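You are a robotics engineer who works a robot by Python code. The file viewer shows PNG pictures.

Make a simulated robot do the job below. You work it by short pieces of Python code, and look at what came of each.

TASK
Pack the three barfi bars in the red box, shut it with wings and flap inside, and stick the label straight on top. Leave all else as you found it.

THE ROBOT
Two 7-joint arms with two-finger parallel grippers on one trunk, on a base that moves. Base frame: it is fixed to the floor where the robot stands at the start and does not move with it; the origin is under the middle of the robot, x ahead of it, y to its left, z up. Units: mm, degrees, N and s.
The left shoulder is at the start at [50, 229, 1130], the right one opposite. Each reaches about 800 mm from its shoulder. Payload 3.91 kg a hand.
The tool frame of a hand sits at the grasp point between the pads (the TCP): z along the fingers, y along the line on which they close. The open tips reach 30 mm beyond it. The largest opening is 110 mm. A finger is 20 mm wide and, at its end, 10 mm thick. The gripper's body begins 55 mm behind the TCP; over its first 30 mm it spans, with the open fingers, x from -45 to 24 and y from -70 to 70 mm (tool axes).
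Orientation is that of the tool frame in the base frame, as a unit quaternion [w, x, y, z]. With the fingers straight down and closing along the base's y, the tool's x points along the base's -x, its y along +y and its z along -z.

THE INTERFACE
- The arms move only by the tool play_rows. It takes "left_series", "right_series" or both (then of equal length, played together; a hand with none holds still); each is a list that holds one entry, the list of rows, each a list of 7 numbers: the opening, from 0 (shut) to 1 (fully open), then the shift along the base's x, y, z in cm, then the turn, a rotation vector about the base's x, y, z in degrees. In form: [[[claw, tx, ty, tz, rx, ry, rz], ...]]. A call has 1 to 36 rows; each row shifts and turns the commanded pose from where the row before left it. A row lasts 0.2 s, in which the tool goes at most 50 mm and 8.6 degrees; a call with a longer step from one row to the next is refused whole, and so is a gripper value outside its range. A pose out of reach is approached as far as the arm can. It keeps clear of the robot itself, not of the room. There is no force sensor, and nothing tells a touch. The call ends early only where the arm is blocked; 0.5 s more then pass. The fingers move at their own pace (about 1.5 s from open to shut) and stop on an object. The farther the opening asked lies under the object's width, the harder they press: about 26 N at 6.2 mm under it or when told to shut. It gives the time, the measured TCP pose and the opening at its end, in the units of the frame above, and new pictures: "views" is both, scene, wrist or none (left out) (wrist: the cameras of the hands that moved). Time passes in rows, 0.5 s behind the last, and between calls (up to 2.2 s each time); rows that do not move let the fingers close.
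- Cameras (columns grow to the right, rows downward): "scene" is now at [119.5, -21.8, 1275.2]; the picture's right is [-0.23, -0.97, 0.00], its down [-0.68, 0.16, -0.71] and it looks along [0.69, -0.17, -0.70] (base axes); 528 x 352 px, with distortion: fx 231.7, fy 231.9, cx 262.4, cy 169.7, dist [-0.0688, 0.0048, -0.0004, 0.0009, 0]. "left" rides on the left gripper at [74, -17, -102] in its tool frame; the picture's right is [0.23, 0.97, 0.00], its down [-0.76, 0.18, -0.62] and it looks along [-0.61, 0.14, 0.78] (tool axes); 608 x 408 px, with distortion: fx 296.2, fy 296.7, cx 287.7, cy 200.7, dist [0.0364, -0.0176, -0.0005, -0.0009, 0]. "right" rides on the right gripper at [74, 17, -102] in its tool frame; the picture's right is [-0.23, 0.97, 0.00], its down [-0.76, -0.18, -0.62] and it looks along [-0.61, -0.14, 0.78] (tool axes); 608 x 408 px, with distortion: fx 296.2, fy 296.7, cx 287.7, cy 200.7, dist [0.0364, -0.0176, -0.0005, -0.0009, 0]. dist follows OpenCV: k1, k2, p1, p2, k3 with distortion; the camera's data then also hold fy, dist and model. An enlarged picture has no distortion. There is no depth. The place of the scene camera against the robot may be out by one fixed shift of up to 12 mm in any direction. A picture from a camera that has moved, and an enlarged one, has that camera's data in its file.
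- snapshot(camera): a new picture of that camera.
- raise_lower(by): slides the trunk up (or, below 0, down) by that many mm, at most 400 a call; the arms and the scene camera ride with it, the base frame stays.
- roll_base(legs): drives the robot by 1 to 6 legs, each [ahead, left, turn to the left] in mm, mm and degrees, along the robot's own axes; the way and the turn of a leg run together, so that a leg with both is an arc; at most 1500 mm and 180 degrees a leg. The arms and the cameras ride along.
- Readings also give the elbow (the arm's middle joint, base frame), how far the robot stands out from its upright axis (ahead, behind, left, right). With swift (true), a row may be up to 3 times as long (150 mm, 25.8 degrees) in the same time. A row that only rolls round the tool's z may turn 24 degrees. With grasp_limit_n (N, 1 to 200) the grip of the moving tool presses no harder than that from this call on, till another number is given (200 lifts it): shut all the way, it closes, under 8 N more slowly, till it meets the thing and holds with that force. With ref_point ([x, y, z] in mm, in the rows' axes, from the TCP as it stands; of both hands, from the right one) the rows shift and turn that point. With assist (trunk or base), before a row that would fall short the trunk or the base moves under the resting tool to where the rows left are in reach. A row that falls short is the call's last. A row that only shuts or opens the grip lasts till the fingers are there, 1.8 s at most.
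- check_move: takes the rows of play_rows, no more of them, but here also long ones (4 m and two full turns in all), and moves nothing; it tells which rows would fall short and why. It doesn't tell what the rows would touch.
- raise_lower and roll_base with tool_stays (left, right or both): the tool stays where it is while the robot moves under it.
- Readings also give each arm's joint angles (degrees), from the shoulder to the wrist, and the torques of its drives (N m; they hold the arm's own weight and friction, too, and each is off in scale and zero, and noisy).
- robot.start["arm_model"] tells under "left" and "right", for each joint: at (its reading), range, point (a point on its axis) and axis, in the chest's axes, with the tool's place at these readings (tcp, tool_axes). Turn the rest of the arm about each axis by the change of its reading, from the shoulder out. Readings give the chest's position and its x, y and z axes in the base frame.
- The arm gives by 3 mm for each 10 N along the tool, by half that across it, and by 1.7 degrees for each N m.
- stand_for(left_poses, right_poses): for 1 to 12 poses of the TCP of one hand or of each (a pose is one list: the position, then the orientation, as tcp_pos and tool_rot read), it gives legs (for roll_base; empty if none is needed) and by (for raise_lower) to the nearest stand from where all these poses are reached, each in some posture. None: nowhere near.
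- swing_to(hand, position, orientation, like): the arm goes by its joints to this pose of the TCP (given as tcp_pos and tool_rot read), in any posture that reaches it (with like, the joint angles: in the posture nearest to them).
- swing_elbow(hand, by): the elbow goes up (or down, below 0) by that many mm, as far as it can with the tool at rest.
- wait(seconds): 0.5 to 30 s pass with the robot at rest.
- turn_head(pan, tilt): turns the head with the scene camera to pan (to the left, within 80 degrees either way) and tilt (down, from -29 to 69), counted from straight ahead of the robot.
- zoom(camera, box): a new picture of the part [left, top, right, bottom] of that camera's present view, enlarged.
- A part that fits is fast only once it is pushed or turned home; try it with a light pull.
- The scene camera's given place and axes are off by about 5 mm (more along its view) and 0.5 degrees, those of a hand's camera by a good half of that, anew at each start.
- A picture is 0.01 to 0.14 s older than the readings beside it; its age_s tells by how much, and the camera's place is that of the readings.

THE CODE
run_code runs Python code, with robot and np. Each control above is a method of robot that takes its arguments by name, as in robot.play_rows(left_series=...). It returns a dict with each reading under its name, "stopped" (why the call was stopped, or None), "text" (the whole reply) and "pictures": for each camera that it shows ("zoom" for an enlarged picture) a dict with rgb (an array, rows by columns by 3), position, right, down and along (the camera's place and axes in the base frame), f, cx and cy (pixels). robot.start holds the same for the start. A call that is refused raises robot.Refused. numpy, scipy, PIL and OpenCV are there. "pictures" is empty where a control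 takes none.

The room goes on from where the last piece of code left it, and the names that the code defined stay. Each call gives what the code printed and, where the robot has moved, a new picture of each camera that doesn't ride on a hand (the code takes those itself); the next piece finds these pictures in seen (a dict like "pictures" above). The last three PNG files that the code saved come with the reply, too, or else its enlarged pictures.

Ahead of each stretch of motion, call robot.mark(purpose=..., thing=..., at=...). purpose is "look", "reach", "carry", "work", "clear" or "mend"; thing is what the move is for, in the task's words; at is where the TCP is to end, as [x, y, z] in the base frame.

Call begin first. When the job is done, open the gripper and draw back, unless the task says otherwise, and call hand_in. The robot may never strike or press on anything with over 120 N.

Request:
begin()

```text
The code runs in /workdir/runs/start0.
clock: 0.0
left_tcp_pos: [400.4, 116.6, 1037.6]
left_tool_rot: [0.0, 0.0, 1.0, 0.001]
left_opening: 109.9
left_joint angles: [94.0, 35.6, -76.4, 110.5, -81.1, 103.7, -103.6]
left_joint torques: [11.02, -0.36, 4.84, -0.7, 0.07, -0.12, 0.01]
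left_elbow: [311.8, 394.4, 1154.5]
right_tcp_pos: [349.4, -228.7, 1098.6]
right_tool_rot: [0.001, 0.0, 1.0, 0.001]
right_opening: 110.1
right_joint angles: [94.7, 55.5, -62.5, 120.4, -70.4, 115.2, -110.0]
right_joint torques: [5.92, 0.82, 3.51, -0.7, 0.04, 0.02, -0.12]
right_elbow: [239.1, -472.3, 1155.9]
trunk travel left (down, up): [-350.0, 153.0]
robot x, y, heading: [0.4, -2.0, -0.2]
stands out: [445.0, 295.0, 458.0, 543.0]
chest position: [-0.8, -0.2, 1130.0]
chest axes: [[1.0, 0.0, 0.0], [0.0, 1.0, 0.0], [0.0, 0.0, 1.0]]
head pan, tilt: [-13.6, 44.5]
at 0 s; pictures: scene
```

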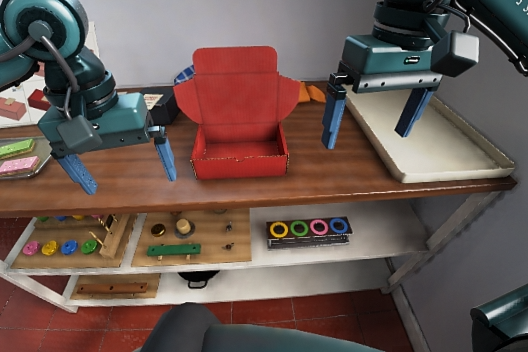

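```python
import numpy as np, cv2
from PIL import Image
print(robot.start.keys())
for k,v in robot.start.items():
    if k not in ('pictures',): print(k, v)
def save(p,name,scale=1):
    im=Image.fromarray(np.asarray(p['rgb']).astype('uint8'))
    if scale!=1: im=im.resize((int(im.width*scale),int(im.height*scale)),Image.LANCZOS)
    im.save(name)
P={}
for c in ['scene','left','right']:
    r=robot.snapshot(camera=c)
    P[c]=r['pictures'][c]
    print({k:v for k,v in P[c].items() if k!='rgb'})
    save(P[c],c+'0.png',2)
```

```text
dict_keys(['stopped', 'text', 'clock', 'left_tcp_pos', 'left_tool_rot', 'left_opening', 'left_joint angles', 'left_joint torques', 'left_elbow', 'right_tcp_pos', 'right_tool_rot', 'right_opening', 'right_joint angles', 'right_joint torques', 'right_elbow', 'trunk travel left (down, up)', 'robot x, y, heading', 'stands out', 'chest position', 'chest axes', 'head pan, tilt', 'pictures', 'arm_model'])
stopped None
text clock: 0.0
left_tcp_pos: [400.4, 116.6, 1037.6]
left_tool_rot: [0.0, 0.0, 1.0, 0.001]
left_opening: 109.9
left_joint angles: [94.0, 35.6, -76.4, 110.5, -81.1, 103.7, -103.6]
left_joint torques: [11.02, -0.36, 4.84, -0.7, 0.07, -0.12, 0.01]
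left_elbow: [311.8, 394.4, 1154.5]
right_tcp_pos: [349.4, -228.7, 1098.6]
right_tool_rot: [0.001, 0.0, 1.0, 0.001]
right_opening: 110.1
right_joint angles: [94.7, 55.5, -62.5, 120.4, -70.4, 115.2, -110.0]
right_joint torques: [5.92, 0.82, 3.51, -0.7, 0.04, 0.02, -0.12]
right_elbow: [239.1, -472.3, 1155.9]
trunk travel left (down, up): [-350.0, 153.0]
robot x, y, heading: [0.4, -2.0, -0.2]
stands out: [445.0, 295.0, 458.0, 543.0]
chest position: [-0.8, -0.2, 1130.0]
chest axes: [[1.0, 0.0, 0.0], [0.0, 1.0, 0.0], [0.0, 0.0, 1.0]]
head pan, tilt: [-13.6, 44.5]
clock 0.0
left_tcp_pos [400.4, 116.6, 1037.6]
left_tool_rot [0.0, 0.0, 1.0, 0.001]
left_opening 109.9
left_joint angles [94.0, 35.6, -76.4, 110.5, -81.1, 103.7, -103.6]
left_joint torques [11.02, -0.36, 4.84, -0.7, 0.07, -0.12, 0.01]
left_elbow [311.8, 394.4, 1154.5]
right_tcp_pos [349.4, -228.7, 1098.6]
right_tool_rot [0.001, 0.0, 1.0, 0.001]
right_opening 110.1
right_joint angles [94.7, 55.5, -62.5, 120.4, -70.4, 115.2, -110.0]
right_joint torques [5.92, 0.82, 3.51, -0.7, 0.04, 0.02, -0.12]
right_elbow [239.1, -472.3, 1155.9]
trunk travel left (down, up) [-350.0, 153.0]
robot x, y, heading [0.4, -2.0, -0.2]
stands out [445.0, 295.0, 458.0, 543.0]
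chest position [-0.8, -0.2, 1130.0]
chest axes [[1.0, 0.0, 0.0], [0.0, 1.0, 0.0], [0.0, 0.0, 1.0]]
head pan, tilt [-13.6, 44.5]
arm_model {'left': {'at': [94.0, 35.64, -76.4, 110.55, -81.15, 103.68, -103.61], 'range': [[-66.0, 170.0], [-23.0, 147.0], [-147.0, 147.0], [2.0, 144.0], [-164.0, 164.0], [-115.0, 115.0], [-172.0, 172.0]], 'point': [[50.0, 164.6, 0.0], [50.0, 229.0, 0.0], [125.4, 283.2, 5.3], [312.3, 393.8, 23.0], [353.3, 308.6, 48.8], [400.1, 116.0, 97.1], [400.1, 115.9, 42.1]], 'axis': [[0.0, -1.0, 0.0], [-0.0697, 0.0, 0.9976], [-0.8107, -0.5827, -0.0567], [0.2045, -0.1912, -0.96], [-0.2291, 0.9442, -0.2368], [0.9718, 0.2358, -0.0003], [0.0002, 0.0003, 1.0]], 'slides': [False, False, False, False, False, False, False], 'tcp': [400.0, 115.9, -92.9], 'tool_axes': [[-1.0, -0.0004, 0.0002], [-0.0004, 1.0, -0.0003], [-0.0002, -0.0003, -1.0]]}, 'right': {'at': [94.74, 55.46, -62.5, 120.41, -70.38, 115.16, -109.95], 'range': [[-66.0, 170.0], [-23.0, 147.0], [-147.0, 147.0], [2.0, 144.0], [-164.0, 164.0], [-115.0, 115.0], [-172.0, 172.0]], 'point': [[50.0, -164.6, 0.0], [50.0, -229.0, 0.0], [102.5, -305.6, 4.4], [239.0, -474.3, 24.9], [285.4, -401.8, 71.8], [348.4, -228.2, 158.6], [348.4, -228.2, 103.6]], 'axis': [[0.0, -1.0, 0.0], [0.0826, 0.0, -0.9966], [0.565, -0.8238, 0.0468], [-0.4523, -0.2618, 0.8526], [0.3091, 0.8507, 0.4252], [-0.9399, 0.3415, 0.0001], [-0.0001, 0.0001, -1.0]], 'slides': [False, False, False, False, False, False, False], 'tcp': [348.4, -228.2, -31.4], 'tool_axes': [[-1.0, 0.0002, 0.0001], [0.0002, 1.0, 0.0001], [-0.0001, 0.0001, -1.0]]}}
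{'position': array([ 119.5,  -21.8, 1275.2]), 'right': array([-0.235, -0.972,  0.   ]), 'down': array([-0.6811,  0.1647, -0.7135]), 'along': array([ 0.6935, -0.1677, -0.7007]), 'f': 231.7, 'cx': 262.4, 'cy': 169.7, 'fy': 231.9, 'dist': array([-0.0688,  0.0048, -0.0004,  0.0009,  0.    ]), 'model': 'radial', 'age_s': 0.024}
{'position': array([ 326. ,   98. , 1139.4]), 'right': array([-2.261e-01,  9.741e-01, -7.000e-04]), 'down': array([0.7617, 0.1772, 0.6232]), 'along': array([ 0.6072,  0.1404, -0.7821]), 'f': 296.2, 'cx': 287.7, 'cy': 200.7, 'fy': 296.7, 'dist': array([ 0.0364, -0.0176, -0.0005, -0.0009,  0.    ]), 'model': 'radial', 'age_s': 0.02}
{'position': array([ 275.9, -211.7, 1199.7]), 'right': array([ 2.268e-01,  9.739e-01, -5.000e-04]), 'down': array([ 0.7618, -0.1771,  0.6231]), 'along': array([ 0.6068, -0.1417, -0.7821]), 'f': 296.2, 'cx': 287.7, 'cy': 200.7, 'fy': 296.7, 'dist': array([ 0.0364, -0.0176, -0.0005, -0.0009,  0.    ]), 'model': 'radial', 'age_s': 0.042}
at 0 s; pictures: scene0.png, left0.png, right0.png
```

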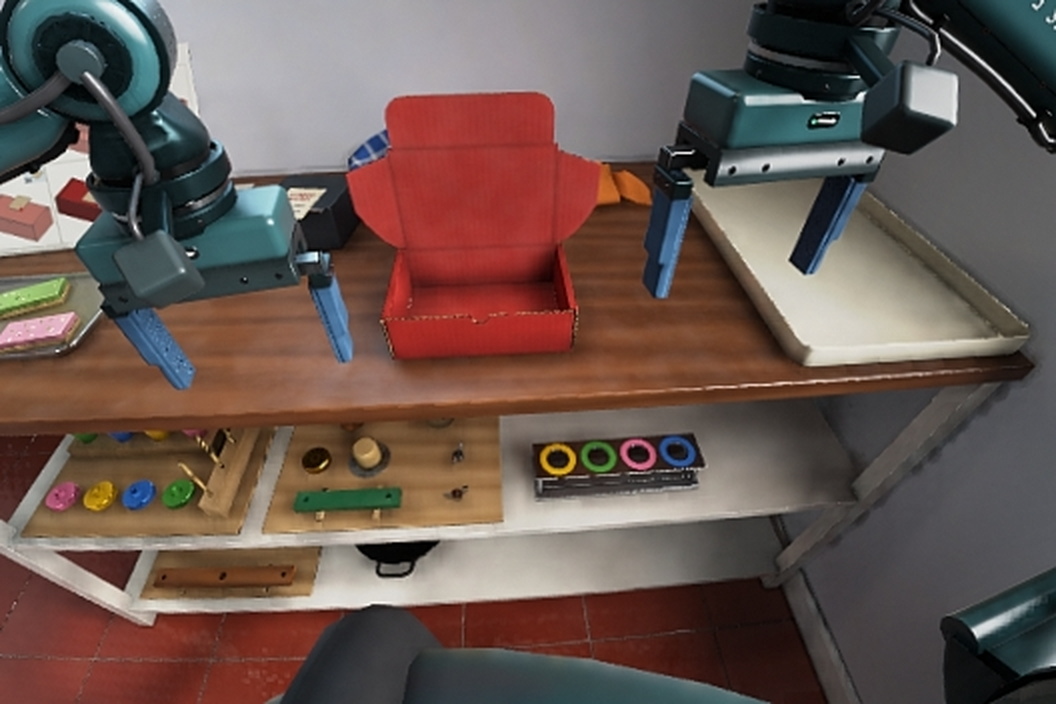

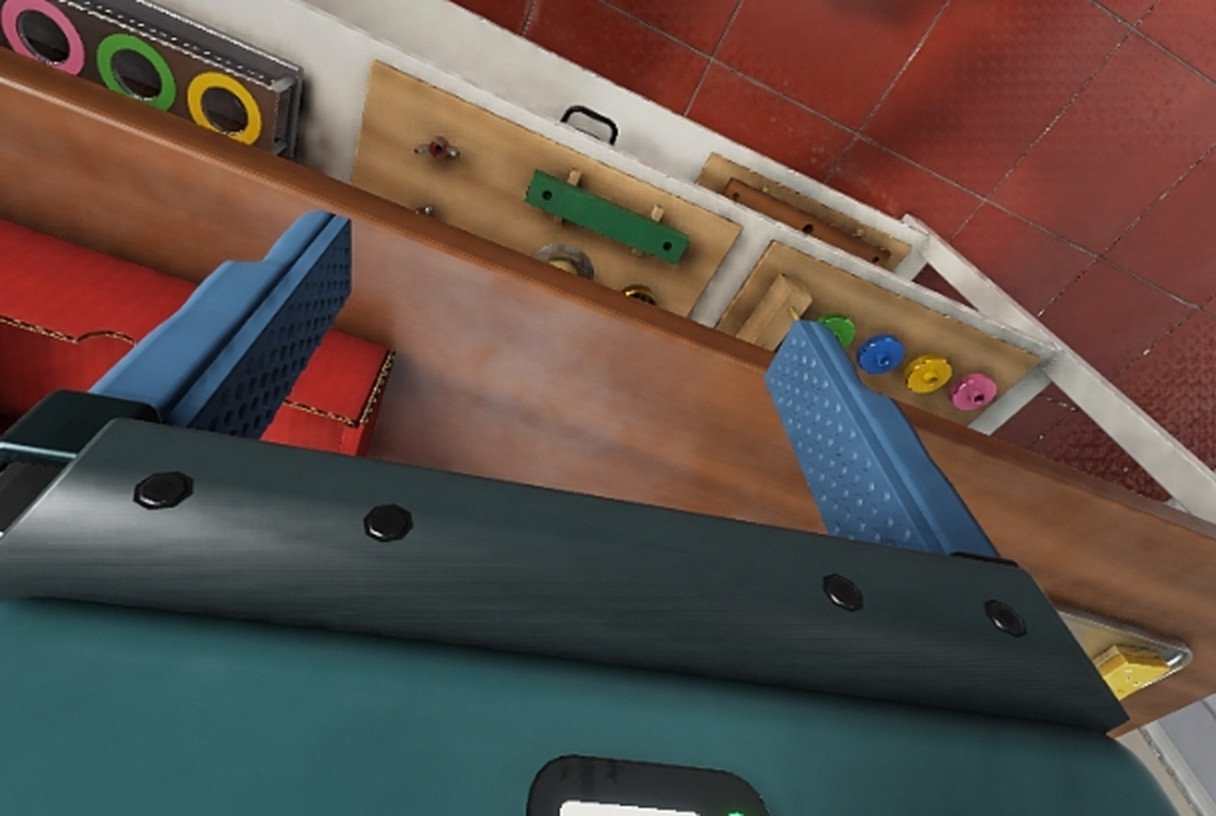

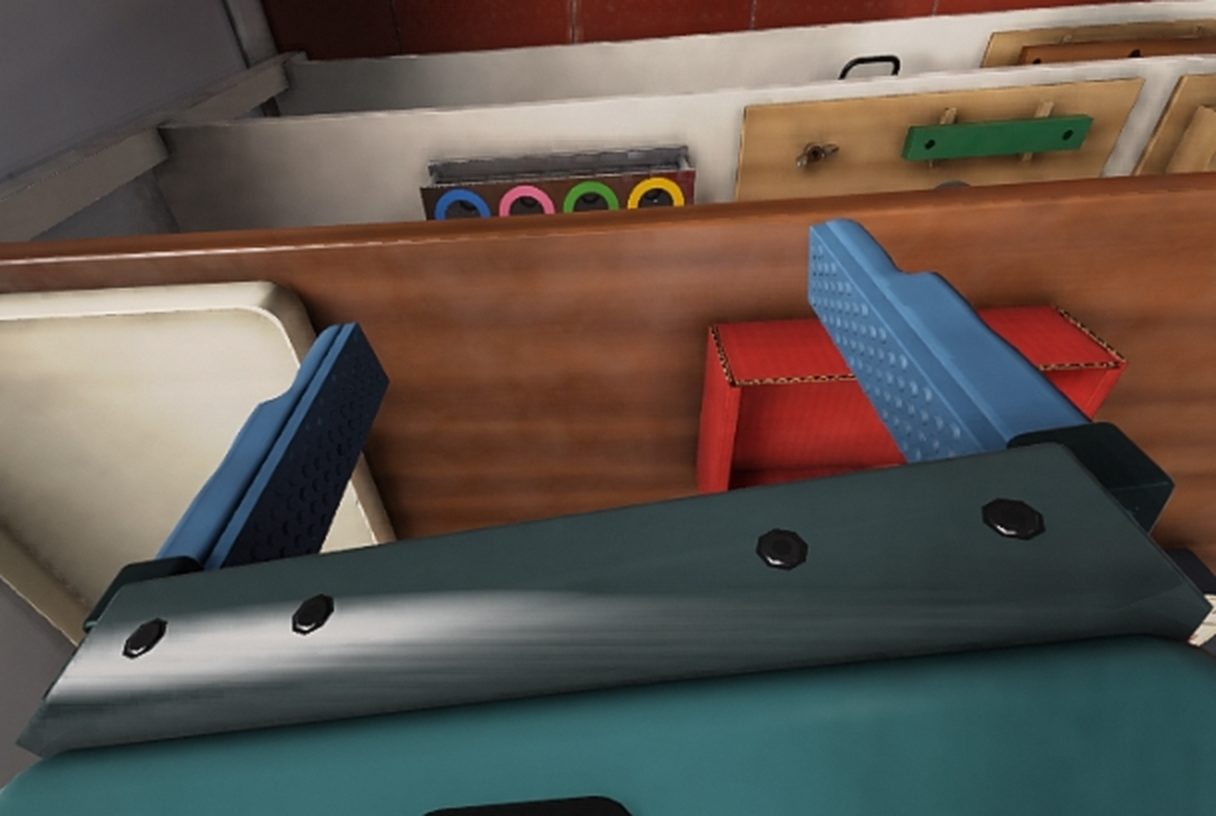

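```python
def zoom(cam,box,name):
    r=robot.zoom(camera=cam,box=box)
    p=r['pictures']['zoom']
    save(p,name)
    print(name,p['rgb'].shape,{k:v for k,v in p.items() if k!='rgb'})
    return p
Z1=zoom('scene',[160,35,320,195],'z1.png')
Z2=zoom('scene',[110,70,200,140],'z2.png')
Z3=zoom('scene',[0,0,130,200],'z3.png')
```

```text
z1.png (354, 528, 3) {'position': array([ 119.5,  -21.8, 1275.2]), 'right': array([-0.235, -0.972,  0.   ]), 'down': array([-0.6811,  0.1647, -0.7135]), 'along': array([ 0.6935, -0.1677, -0.7007]), 'f': 495.4, 'cx': 314.7, 'cy': 299.2, 'age_s': 0.024}
z2.png (354, 528, 3) {'position': array([ 119.5,  -21.8, 1275.2]), 'right': array([-0.235, -0.972,  0.   ]), 'down': array([-0.6811,  0.1647, -0.7135]), 'along': array([ 0.6935, -0.1677, -0.7007]), 'f': 1103.6, 'cx': 794.2, 'cy': 496.4, 'age_s': 0.024}
z3.png (354, 528, 3) {'position': array([ 119.5,  -21.8, 1275.2]), 'right': array([-0.235, -0.972,  0.   ]), 'down': array([-0.6811,  0.1647, -0.7135]), 'along': array([ 0.6935, -0.1677, -0.7007]), 'f': 354.7, 'cx': 493.8, 'cy': 302.2, 'age_s': 0.024}
at 0 s; pictures: z1.png, z2.png, z3.png
```

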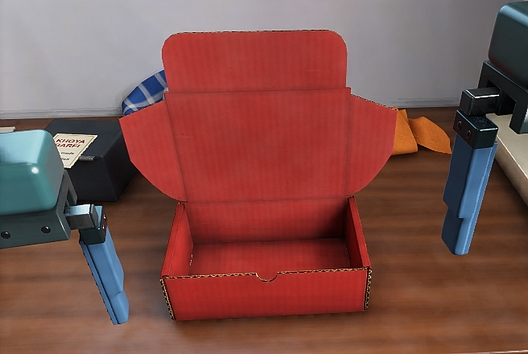

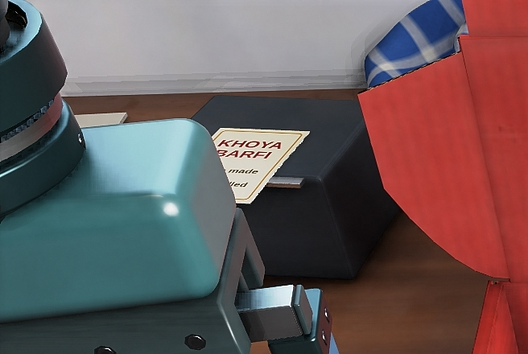

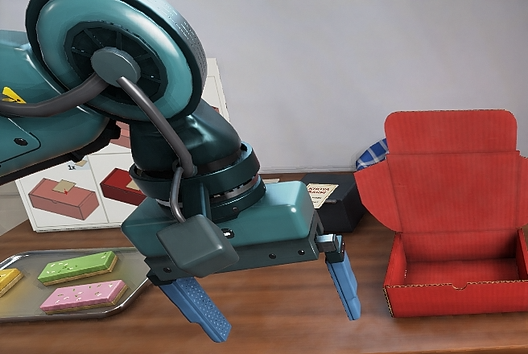

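```python
robot.mark(purpose="look", thing="barfi bars and instruction card", at=[400,116.6,1037.6])
r=robot.turn_head(pan=25,tilt=38)
S1=r['pictures']['scene']
print({k:v for k,v in S1.items() if k!='rgb'})
save(S1,'s1.png',2)
```

```text
{'position': array([ 118.7,   41.6, 1286.2]), 'right': array([ 0.422 , -0.9066,  0.    ]), 'down': array([-0.557 , -0.2593, -0.789 ]), 'along': array([ 0.7153,  0.3329, -0.6144]), 'f': 231.7, 'cx': 262.4, 'cy': 169.7, 'fy': 231.9, 'dist': array([-0.0688,  0.0048, -0.0004,  0.0009,  0.    ]), 'model': 'radial', 'age_s': 0.044}
at 1 s; pictures: scene, s1.png
```

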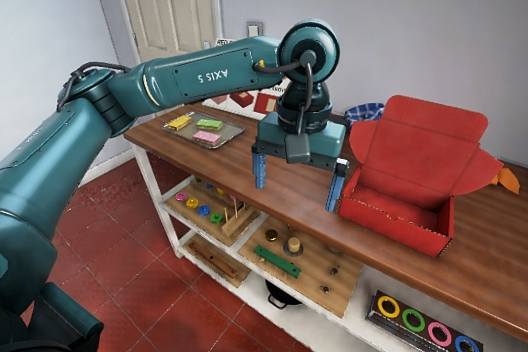

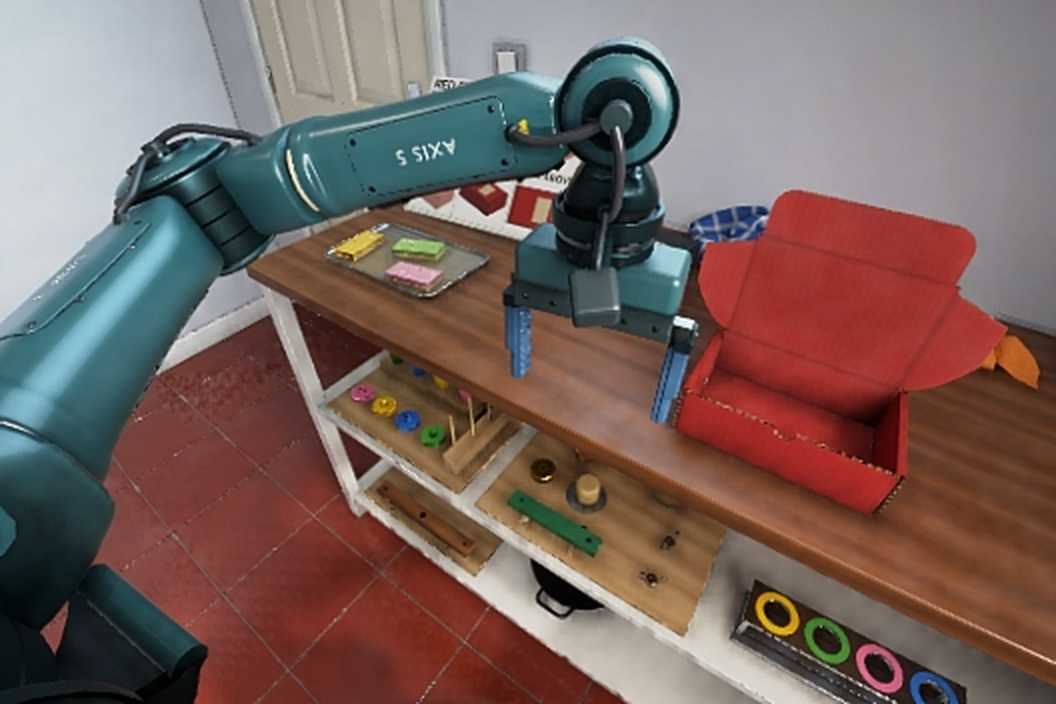

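```python
def Kd(p):
    K=np.array([[p['f'],0,p['cx']],[0,p.get('fy',p['f']),p['cy']],[0,0,1.]])
    d=np.array(p.get('dist',np.zeros(5)),float)
    return K,d
def Rc(p): return np.array([p['right'],p['down'],p['along']],float)
def ray(p,uv,s=1):
    K,d=Kd(p)
    uv=np.array(uv,float)
    if s!=1: uv=(uv+0.5)/s-0.5
    n=cv2.undistortPoints(uv.reshape(1,1,2),K,d).ravel()
    v=Rc(p).T@np.array([n[0],n[1],1]); return np.array(p['position'],float),v/np.linalg.norm(v)
def proj(p,X,s=1):
    K,d=Kd(p); X=np.atleast_2d(np.array(X,float))
    Y=(X-np.array(p['position']))@Rc(p).T
    uv,_=cv2.projectPoints(Y,np.zeros(3),np.zeros(3),K,d)
    return (uv.reshape(-1,2)+0.5)*s-0.5
def tri(*rays):
    A=np.zeros((3,3));b=np.zeros(3)
    for o,v in rays:
        M=np.eye(3)-np.outer(v,v);A+=M;b+=M@o
    X=np.linalg.solve(A,b)
    return X.round(1),[round(float(np.linalg.norm(np.cross(X-o,v))),1) for o,v in rays]
def onz(p,uv,z,s=1):
    o,v=ray(p,uv,s); return (o+v*(z-o[2])/v[2]).round(1)
S0,L0,R0=P['scene'],P['left'],P['right']
print('FTR',tri(ray(Z1,(371,267)),ray(R0,(733,385),2),ray(S1,(903,480),2)))
print('FBR',tri(ray(Z1,(365,311)),ray(R0,(712,325),2),ray(S1,(874,514),2)))
print('FTL',tri(ray(Z1,(162,277)),ray(R0,(1125,362),2),ray(L0,(357,425),2)))
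print('FBL',tri(ray(Z1,(173,320)),ray(R0,(1056,307),2),ray(L0,(392,350),2)))
Z4=zoom('scene',[155,95,255,160],'z4.png')
Z5=zoom('scene',[195,30,300,125],'z5.png')
Z6=zoom('scene',[330,85,528,265],'z6.png')
```

```text
FTR (array([ 486.1, -172.1,  936.4]), [1.5, 1.7, 3.0])
FBR (array([ 486.4, -171.9,  874.3]), [3.3, 0.9, 2.7])
FTL (array([528.4,  40.2, 928.6]), [3.3, 1.6, 1.9])
FBL (array([528.3,  41.4, 865.7]), [2.6, 1.5, 2.3])
z4.png (354, 528, 3) {'position': array([ 118.7,   41.6, 1286.2]), 'right': array([ 0.422 , -0.9066,  0.    ]), 'down': array([-0.557 , -0.2593, -0.789 ]), 'along': array([ 0.7153,  0.3329, -0.6144]), 'f': 1191.4, 'cx': 565.8, 'cy': 398.2, 'age_s': 0.044}
z5.png (354, 528, 3) {'position': array([ 118.7,   41.6, 1286.2]), 'right': array([ 0.422 , -0.9066,  0.    ]), 'down': array([-0.557 , -0.2593, -0.789 ]), 'along': array([ 0.7153,  0.3329, -0.6144]), 'f': 826.0, 'cx': 319.4, 'cy': 513.6, 'age_s': 0.044}
z6.png (354, 528, 3) {'position': array([ 118.7,   41.6, 1286.2]), 'right': array([ 0.422 , -0.9066,  0.    ]), 'down': array([-0.557 , -0.2593, -0.789 ]), 'along': array([ 0.7153,  0.3329, -0.6144]), 'f': 406.8, 'cx': -38.5, 'cy': 165.9, 'age_s': 0.044}
at 1 s; pictures: z4.png, z5.png, z6.png
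```

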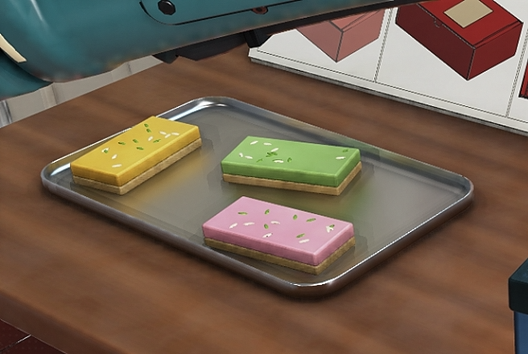

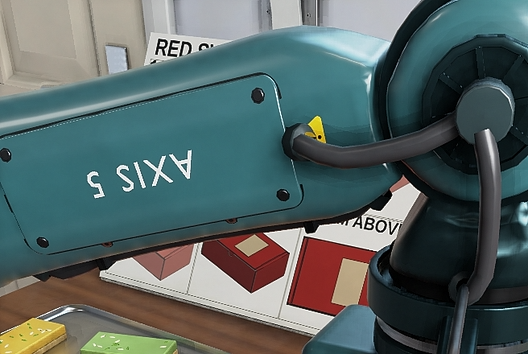

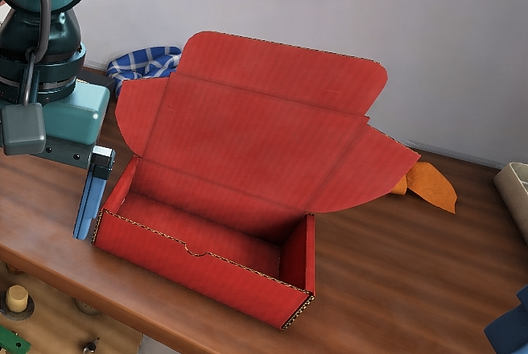

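```python
zt=870
for n,pts in dict(yellow=[(71,163),(153,116),(200,128),(120,177)],green=[(221,161),(248,136),(359,149),(337,177)],pink=[(202,225),(243,196),(354,224),(315,255)]).items():
    X=np.array([onz(Z4,u,zt+20) for u in pts]);print(n,X.tolist(),X.mean(0),np.linalg.norm(X-np.roll(X,1,0),axis=1).round(1))
print('tray',[onz(Z4,u,zt+10) for u in [(42,175),(205,97),(472,185),(312,292)]])
print('pink tri',tri(ray(Z3,(127,287)),ray(Z4,(354,224))),tri(ray(Z3,(121,280)),ray(Z4,(354,224))))
print('table edge',[onz(S0,u,zt,2) for u in [(0,425),(500,402),(1030,365)]],[onz(S1,u,zt,2) for u in [(250,268),(600,455),(1000,645)]])
print('back',[onz(S0,u,zt,2) for u in [(240,178),(640,163)]])
# box
for n,a,b in [('hingeL',(181,200),(137,157)),('hingeR',(351,196),(313,213)),('lidTL',(166,92),(172,74)),('lidTR',(349,88),(368,119)),('wingL',(120,117),(123,81)),('wingR',(397,108),(420,153))]:
    print(n,tri(ray(Z1,a),ray(Z6,b)), onz(Z1,a,932), onz(Z6,b,932))
```

```text
yellow [[680.2, 698.7, 890.0], [768.4, 698.1, 890.0], [766.6, 651.3, 890.0], [678.2, 651.5, 890.0]] [723.35 674.9  890.  ] [47.2 88.2 46.8 88.4]
green [[728.7, 602.1, 890.0], [770.7, 609.5, 890.0], [787.5, 521.7, 890.0], [743.3, 511.7, 890.0]] [757.55 561.25 890.  ] [91.6 42.6 89.4 45.3]
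pink [[647.9, 554.9, 890.0], [692.2, 554.9, 890.0], [691.7, 464.0, 890.0], [647.5, 464.8, 890.0]] [669.825 509.65  890.   ] [90.1 44.3 90.9 44.2]
tray [array([670.7, 720.7, 880. ]), array([831.7, 700.4, 880. ]), array([789.7, 428.5, 880. ]), array([622.7, 451.6, 880. ])]
pink tri (array([674.7, 453.4, 895.8]), [4.9, 4.9]) (array([638.9, 424.5, 927.6]), [0.9, 0.9])
table edge [array([526.6, 502.1, 870. ]), array([432.4, -68.8, 870. ]), array([ 322.9, -738.4,  870. ])] [array([583.7, 832.3, 870. ]), array([449.3, 103.8, 870. ]), array([ 392.4, -271.4,  870. ])]
back [array([1118.4,  339.4,  870. ]), array([ 975.8, -474.9,  870. ])]
hingeL (array([611.6,  12.7, 965.3]), [2.3, 2.3]) [669.1  16.1 932. ] [658.2  10.4 932. ]
hingeR (array([ 571.5, -172.7,  970.9]), [0.5, 0.5]) [ 628.1 -191.7  932. ] [ 628.3 -199.5  932. ]
lidTL (array([ 617.6,    4.8, 1082.5]), [1.6, 1.6]) [1014.4   25.3  932. ] [979.1 -21.5 932. ]
lidTR (array([ 580.1, -167. , 1085.8]), [0.6, 0.6]) [ 957. -286.  932.] [ 931.5 -325.9  932. ]
wingL (array([ 636.4,   55.3, 1054.9]), [1.6, 1.6]) [931.   98.6 932. ] [905.6  62.9 932. ]
wingR (array([ 585.6, -221.3, 1058.8]), [0.3, 0.3]) [ 859.7 -338.7  932. ] [ 845.  -367.5  932. ]
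at 1 s; pictures: none, as the robot has not moved
```

```python
from scipy.spatial.transform import Rotation as Rot, Slerp
from scipy.optimize import least_squares
AM=robot.start['arm_model']
def fk(side,q):
    m=AM[side]; R=np.eye(3); t=np.zeros(3); pts=[]
    for i in range(7):
        a=np.array(m['axis'][i]);a=a/np.linalg.norm(a);p=np.array(m['point'][i])
        pts.append(R@p+t)
        Ri=Rot.from_rotvec(a*np.radians(q[i]-m['at'][i])).as_matrix()
        t=R@(p-Ri@p)+t; R=R@Ri
    return R@np.array(m['tcp'])+t, R@np.array(m['tool_axes']).T, np.array(pts)
def Rz(a): return Rot.from_euler('z',a,degrees=True).as_matrix()
def Ry(a): return Rot.from_euler('y',a,degrees=True).as_matrix()
def Rx(a): return Rot.from_euler('x',a,degrees=True).as_matrix()
DOWN=np.diag([-1.,1,-1])
def quat(R):
    q=Rot.from_matrix(R).as_quat(); return [q[3],q[0],q[1],q[2]]
def q2R(q): return Rot.from_quat([q[1],q[2],q[3],q[0]]).as_matrix()
def ik(side,pos,R,base=(0,0,0,1130),q0=None):
    B=Rz(base[2]); p=B.T@(np.array(pos)-np.array([base[0],base[1],base[3]])); Rt=B.T@R
    m=AM[side]; lo,hi=np.array(m['range']).T
    if q0 is None: q0=np.array(m['at'])
    q0=np.clip(q0,lo+2.01,hi-2.01)
    def f(q):
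        t,Rq,_=fk(side,q)
        return np.r_[t-p,np.degrees(Rot.from_matrix(Rq@Rt.T).as_rotvec())*3,(q-q0)*0.003]
    s=least_squares(f,q0,bounds=(lo+2,hi-2))
    e=f(s.x); pts=fk(side,s.x)[2]@B.T+np.array([base[0],base[1],base[3]])
    return s.x,np.linalg.norm(e[:3]),np.linalg.norm(e[3:6])/3,pts
print('disp',[onz(Z2,u,870) for u in [(355,278),(405,212),(265,277)]])
print('base',[onz(S0,(380,605),z,2) for z in (100,200,300,400,600,800)])
print('shelf',[tri(ray(S0,(240,535),2),ray(L0,(772,240),2),ray(S1,(463,492),2)), tri(ray(S0,(502,522),2),ray(L0,(374,60),2),ray(R0,(745,105),2))])
poses=[([670,510,905],Rz(90)@DOWN),([757,561,905],Rz(102)@DOWN),([723,675,905],Rz(0)@DOWN),([565,-138,905],Rz(-11)@DOWN),([588,-17,905],Rz(-11)@DOWN),([565,-138,1000],Rz(-11)@DOWN)]
print(robot.stand_for(left_poses=[list(p)+quat(R) for p,R in poses])['text'])
for base in [(130,130,-10,1130),(110,130,-10,1130),(100,130,-20,1130),(100,150,-25,1130)]:
    print(base)
    for p,R in poses:
        q,e,er,pts=ik('left',p,R,base);print('  ',q.round(0),round(e,1),round(er,1))
```

```text
disp [array([787.1, 113.3, 870. ]), array([865.8,  82.2, 870. ]), array([802.2, 170.8, 870. ])]
base [array([504.7, 234.4, 100. ]), array([471.9, 212.6, 200. ]), array([439.1, 190.8, 300. ]), array([406.3, 169. , 400. ]), array([340.8, 125.4, 600. ]), array([275.2,  81.8, 800. ])]
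shelf [(array([543.8, 379.3, 496.1]), [7.6, 3.4, 4.3]), (array([469. , -66. , 485.5]), [1.9, 1.7, 1.0])]
legs: [[150.0, 225.0, 0.0], [0.0, 0.0, -60.0]]
by: 0.0
(130, 130, -10, 1130)
   [ 81.  71. -84.  84. -93.  87. -67.] 0.0 0.0
   [ 83.  53. -84.  44. -93.  88. -77.] 0.0 0.0
   [  96.   68. -109.   58.  -90.   75. -170.] 21.9 14.0
   [  85.  -21.  -90.   46.  -95.   85. -114.] 9.5 3.5
   [  84.    0.  -89.   71.  -96.   89. -110.] 0.0 0.0
   [  98.  -21.  -90.   46.  -83.   89. -114.] 10.1 3.7
(110, 130, -10, 1130)
   [ 81.  67. -84.  78. -93.  87. -69.] 0.0 0.0
   [ 84.  46. -85.  31. -93.  87. -83.] 0.0 0.0
   [  95.   65. -108.   54.  -90.   74. -170.] 25.2 15.5
   [  85.  -21.  -90.   43.  -95.   83. -117.] 12.4 4.5
   [  85.   -1.  -89.   66.  -96.   89. -115.] 0.0 0.0
   [  98.  -21.  -90.   42.  -83.   89. -117.] 12.9 4.8
(100, 130, -20, 1130)
   [ 81.  83. -86.  84. -90.  85. -70.] 0.0 0.0
   [ 82.  65. -84.  43. -92.  87. -80.] 0.0 0.0
   [ 107.   80. -121.   59.  -90.   73. -170.] 24.3 15.6
   [  85.  -11.  -89.   46.  -95.   88. -114.] 0.0 0.0
   [  84.   14.  -87.   77.  -96.   90. -108.] 0.0 0.0
   [  95.  -12.  -84.   44.  -90.   96. -114.] 0.0 0.0
(100, 150, -25, 1130)
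   [ 82.  91. -89.  89. -90.  84. -67.] 0.0 0.0
   [ 81.  75. -84.  53. -90.  86. -74.] 0.0 0.0
   [ 133.   87. -145.   62.  -91.   76. -170.] 20.5 13.6
   [  85.   -7.  -89.   47.  -95.   88. -111.] 0.0 0.0
   [  84.   18.  -87.   79.  -96.   90. -105.] 0.0 0.0
   [  94.   -8.  -84.   46.  -90.   97. -112.] 0.0 0.0
at 1 s; pictures: scene
```

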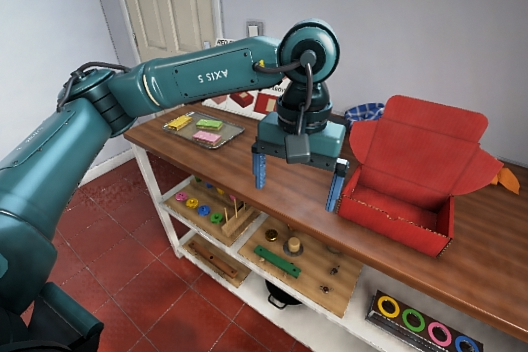

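```python
o,v=ray(S0,(945,625),2); o2=o*[1,-1,1]; v2=v*[1,-1,1]
for u in [(205,655),(105,565),(200,690)]:
    print(u,tri((o2,v2),ray(S1,u,2)),[onz(S1,u,z,2).tolist() for z in (200,400,1000)])
print([onz(S0,(945,625),z,2).tolist() for z in (200,400,1000)])
Za=zoom('scene',[0,230,200,352],'za.png')
Zb=zoom('left',[330,0,608,200],'zb.png')
```

```text
(205, 655) (array([ 118.7,  155.2, 1120.7]), [1.0, 1.0]) [[112.4, 787.7, 200.0], [113.5, 650.4, 400.0], [117.0, 238.2, 1000.0]]
(105, 565) (array([ 118.7, -117.1, 1436.2]), [0.6, 0.6]) [[122.7, 1191.2, 200.0], [122.0, 979.5, 400.0], [119.8, 344.5, 1000.0]]
(200, 690) (array([ 116. ,  118. , 1165.4]), [3.7, 3.7]) [[62.3, 741.2, 200.0], [72.7, 612.4, 400.0], [103.8, 225.9, 1000.0]]
[[120.5, -949.9, 200.0], [120.4, -777.3, 400.0], [119.8, -259.4, 1000.0]]
za.png (354, 528, 3) {'position': array([ 118.7,   41.6, 1286.2]), 'right': array([ 0.422 , -0.9066,  0.    ]), 'down': array([-0.557 , -0.2593, -0.789 ]), 'along': array([ 0.7153,  0.3329, -0.6144]), 'f': 495.6, 'cx': 663.0, 'cy': -108.8, 'age_s': 0.044}
zb.png (410, 608, 3) {'position': array([ 326. ,   98. , 1139.3]), 'right': array([-2.262e-01,  9.741e-01, -7.000e-04]), 'down': array([0.7617, 0.1772, 0.6232]), 'along': array([ 0.6072,  0.1404, -0.7821]), 'f': 615.0, 'cx': -56.7, 'cy': 410.5, 'age_s': 0.04}
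at 1 s; pictures: za.png, zb.png
```

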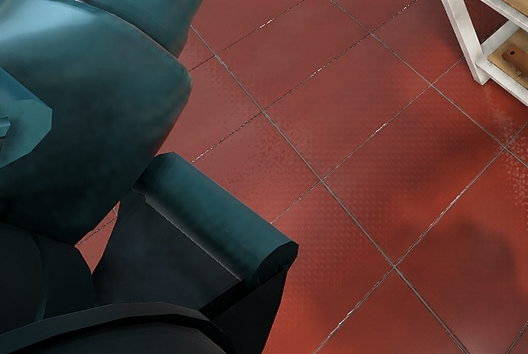

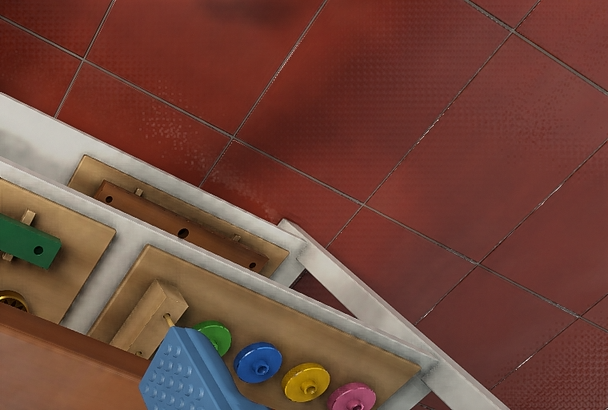

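```python
robot.mark(purpose="look", thing="room between base and table", at=[400,116.6,1037.6])
r=robot.turn_head(pan=25,tilt=69)
S2=r['pictures']['scene']
print({k:v for k,v in S2.items() if k!='rgb'})
save(S2,'s2.png',2)
```

```text
{'position': array([  84.9,   25.9, 1241.9]), 'right': array([ 0.4221, -0.9066,  0.    ]), 'down': array([-0.8454, -0.3936, -0.361 ]), 'along': array([ 0.3273,  0.1524, -0.9325]), 'f': 231.7, 'cx': 262.4, 'cy': 169.7, 'fy': 231.9, 'dist': array([-0.0688,  0.0048, -0.0004,  0.0009,  0.    ]), 'model': 'radial', 'age_s': 0.041}
at 3 s; pictures: scene, s2.png
```

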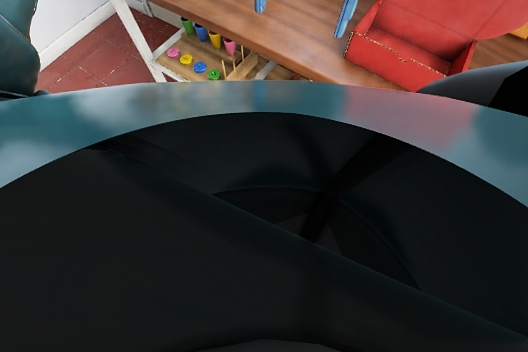

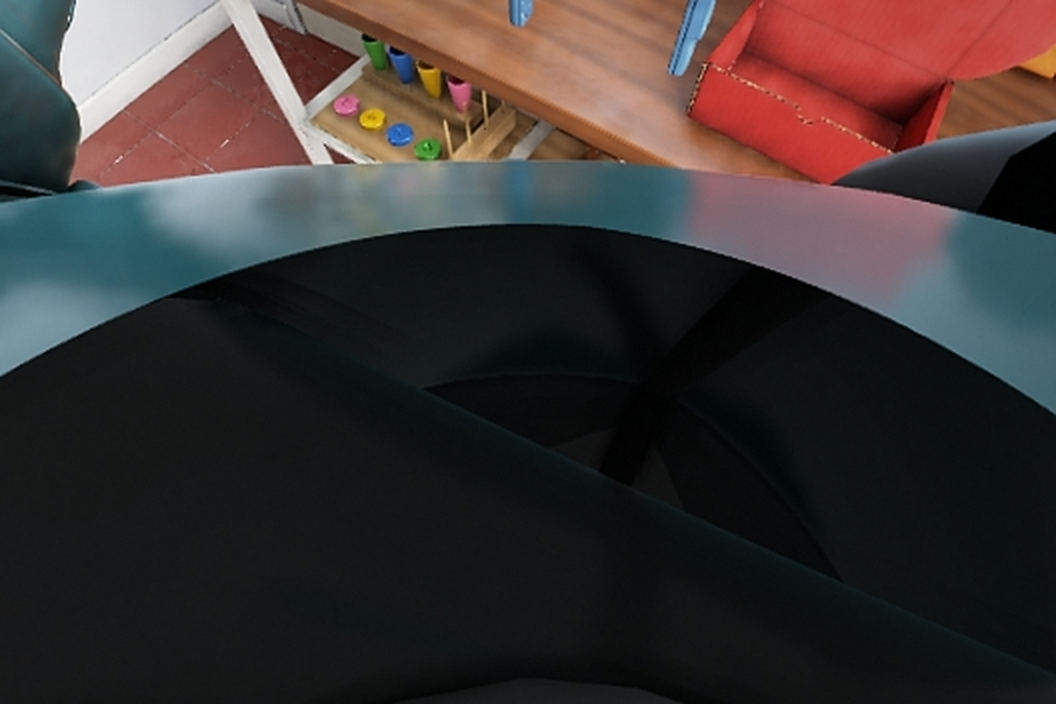

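```python
def show(r,keys=('clock','left_tcp_pos','left_tool_rot','left_opening','left_joint angles','right_tcp_pos','right_tool_rot','right_opening','right_joint angles','robot x, y, heading','chest position')):
    print('stopped:',r['stopped']); 
    for k in keys:
        if k in r: print('  ',k,r[k])
th=-20; d=Rz(-th/2)@np.array([95,137,0])/0.995
robot.mark(purpose="reach", thing="stand between barfi tray and red box", at=[511,107,1038])
r=robot.turn_head(pan=28,tilt=36)
r=robot.roll_base(legs=[[float(d[0]),float(d[1]),th]])
print(r['text'])
ST=r
S3=r['pictures']['scene']; save(S3,'s3.png',2)
L3=robot.snapshot(camera='left')['pictures']['left']; save(L3,'l3.png',2)
R3=robot.snapshot(camera='right')['pictures']['right']; save(R3,'r3.png',2)
```

```text
clock: 6.4
left_tcp_pos: [509.9, 111.4, 1037.9]
left_tool_rot: [0.0, 0.171, 0.985, 0.0]
left_opening: 109.9
left_joint angles: [94.0, 35.6, -76.4, 110.5, -81.1, 103.7, -103.6]
left_joint torques: [11.13, -0.27, 4.5, -0.67, 0.13, -0.1, -0.05]
left_elbow: [520.8, 405.4, 1155.3]
right_tcp_pos: [344.7, -195.2, 1099.2]
right_tool_rot: [0.001, 0.172, 0.985, 0.0]
right_opening: 110.1
right_joint angles: [94.7, 55.5, -62.5, 120.4, -70.4, 115.2, -110.0]
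right_joint torques: [5.52, 1.07, 3.87, -0.38, 0.05, 0.01, -0.17]
right_elbow: [159.7, -389.0, 1155.7]
trunk travel left (down, up): [-350.0, 153.0]
robot x, y, heading: [92.6, 135.2, -19.7]
stands out: [445.0, 295.0, 458.0, 543.0]
chest position: [95.2, 138.6, 1130.9]
chest axes: [[0.9411, -0.3382, -0.0002], [0.3382, 0.9411, -0.0001], [0.0002, 0.0, 1.0]]
head pan, tilt: [28.0, 36.0]
at 6 s; pictures: scene, s3.png, l3.png, r3.png
```

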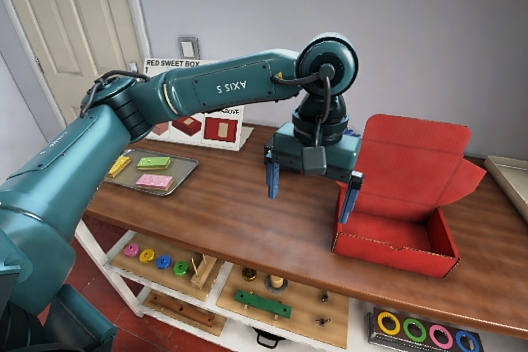

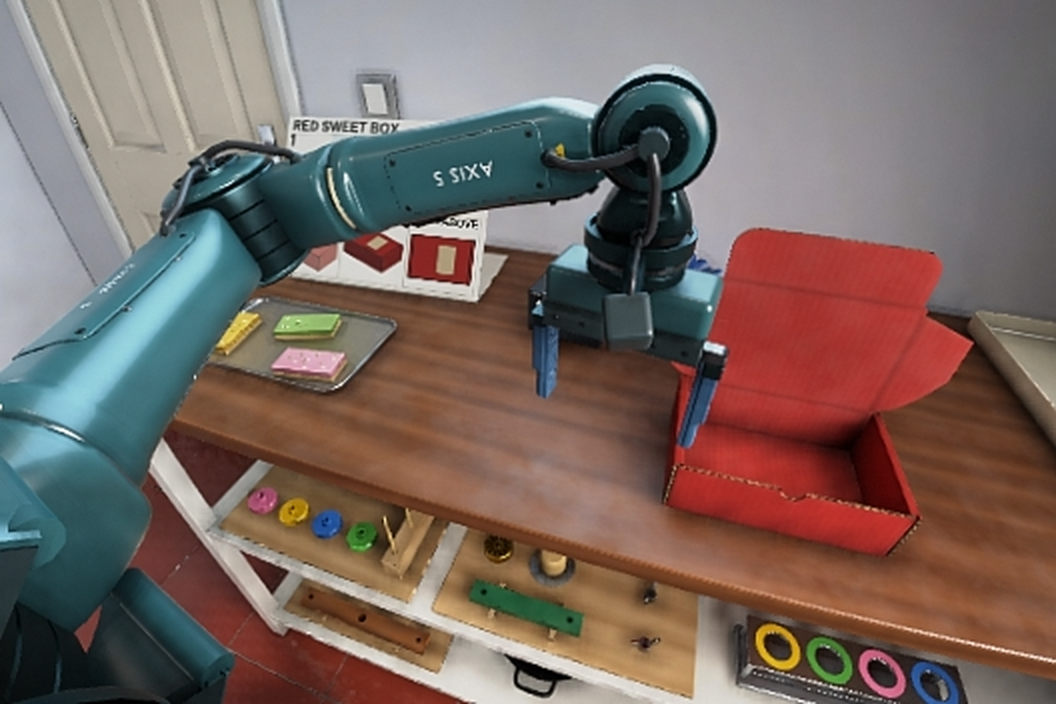

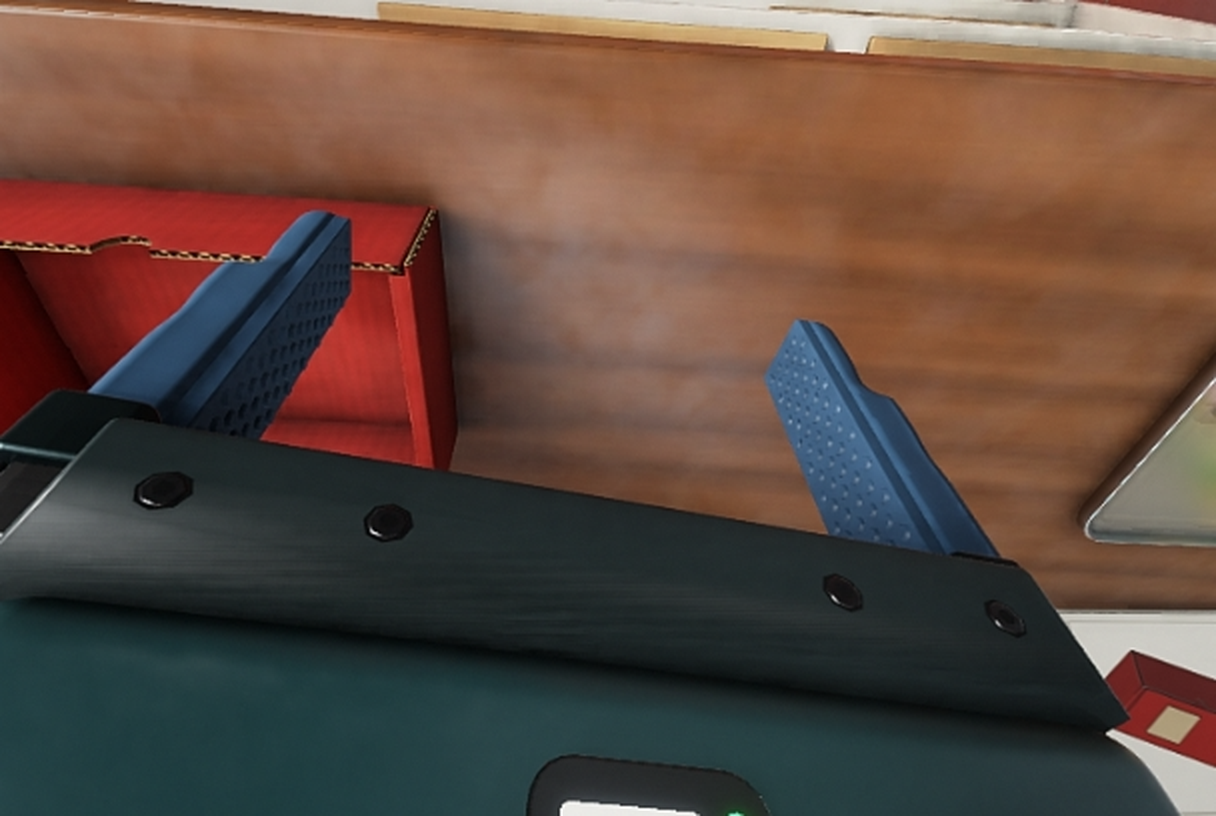

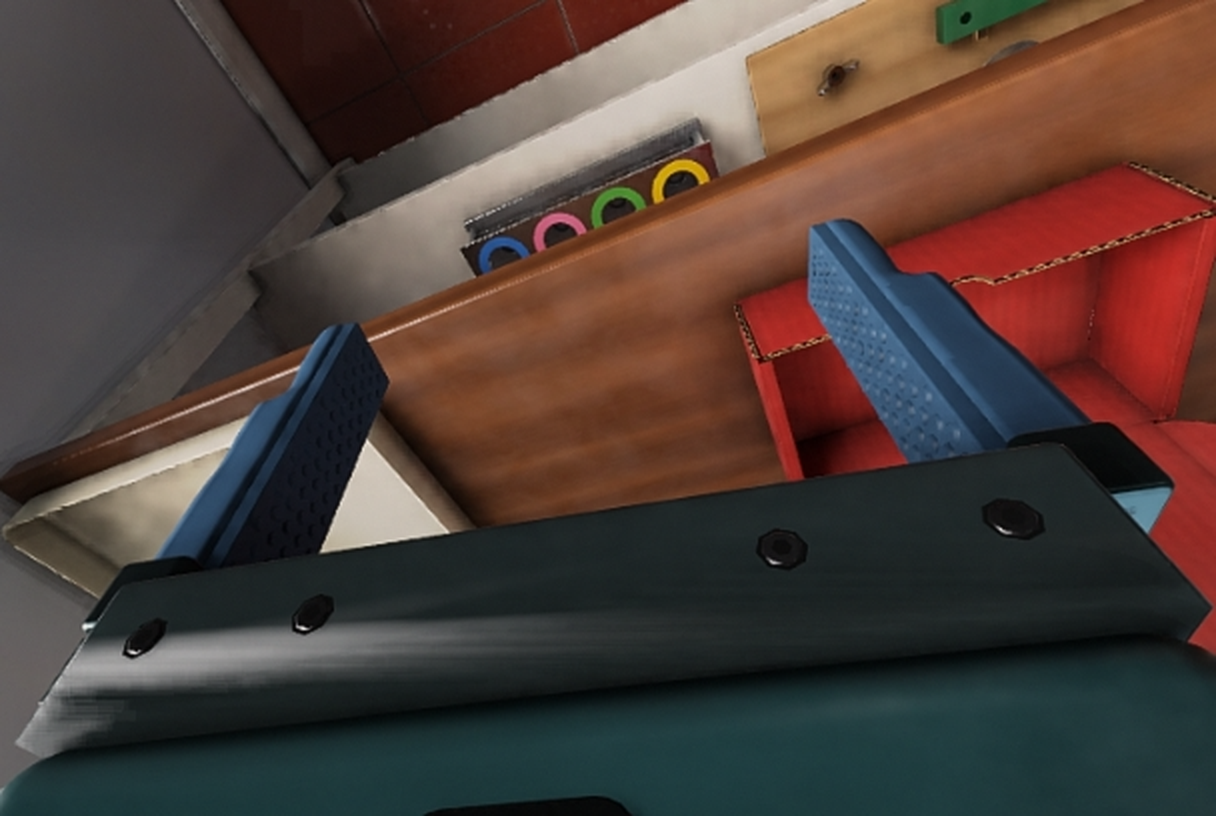

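```python
def zoom(cam,box,name=None,s=2):
    p=robot.zoom(camera=cam,box=box)['pictures']['zoom']
    if name: save(p,name,s)
    return p
Z7=zoom('scene',[100,135,205,205],'z7.png')
Z8=zoom('scene',[320,105,500,290],'z8.png')
Z9=zoom('scene',[135,50,265,155],'z9.png')
```

```text
at 6 s; pictures: z7.png, z8.png, z9.png
```

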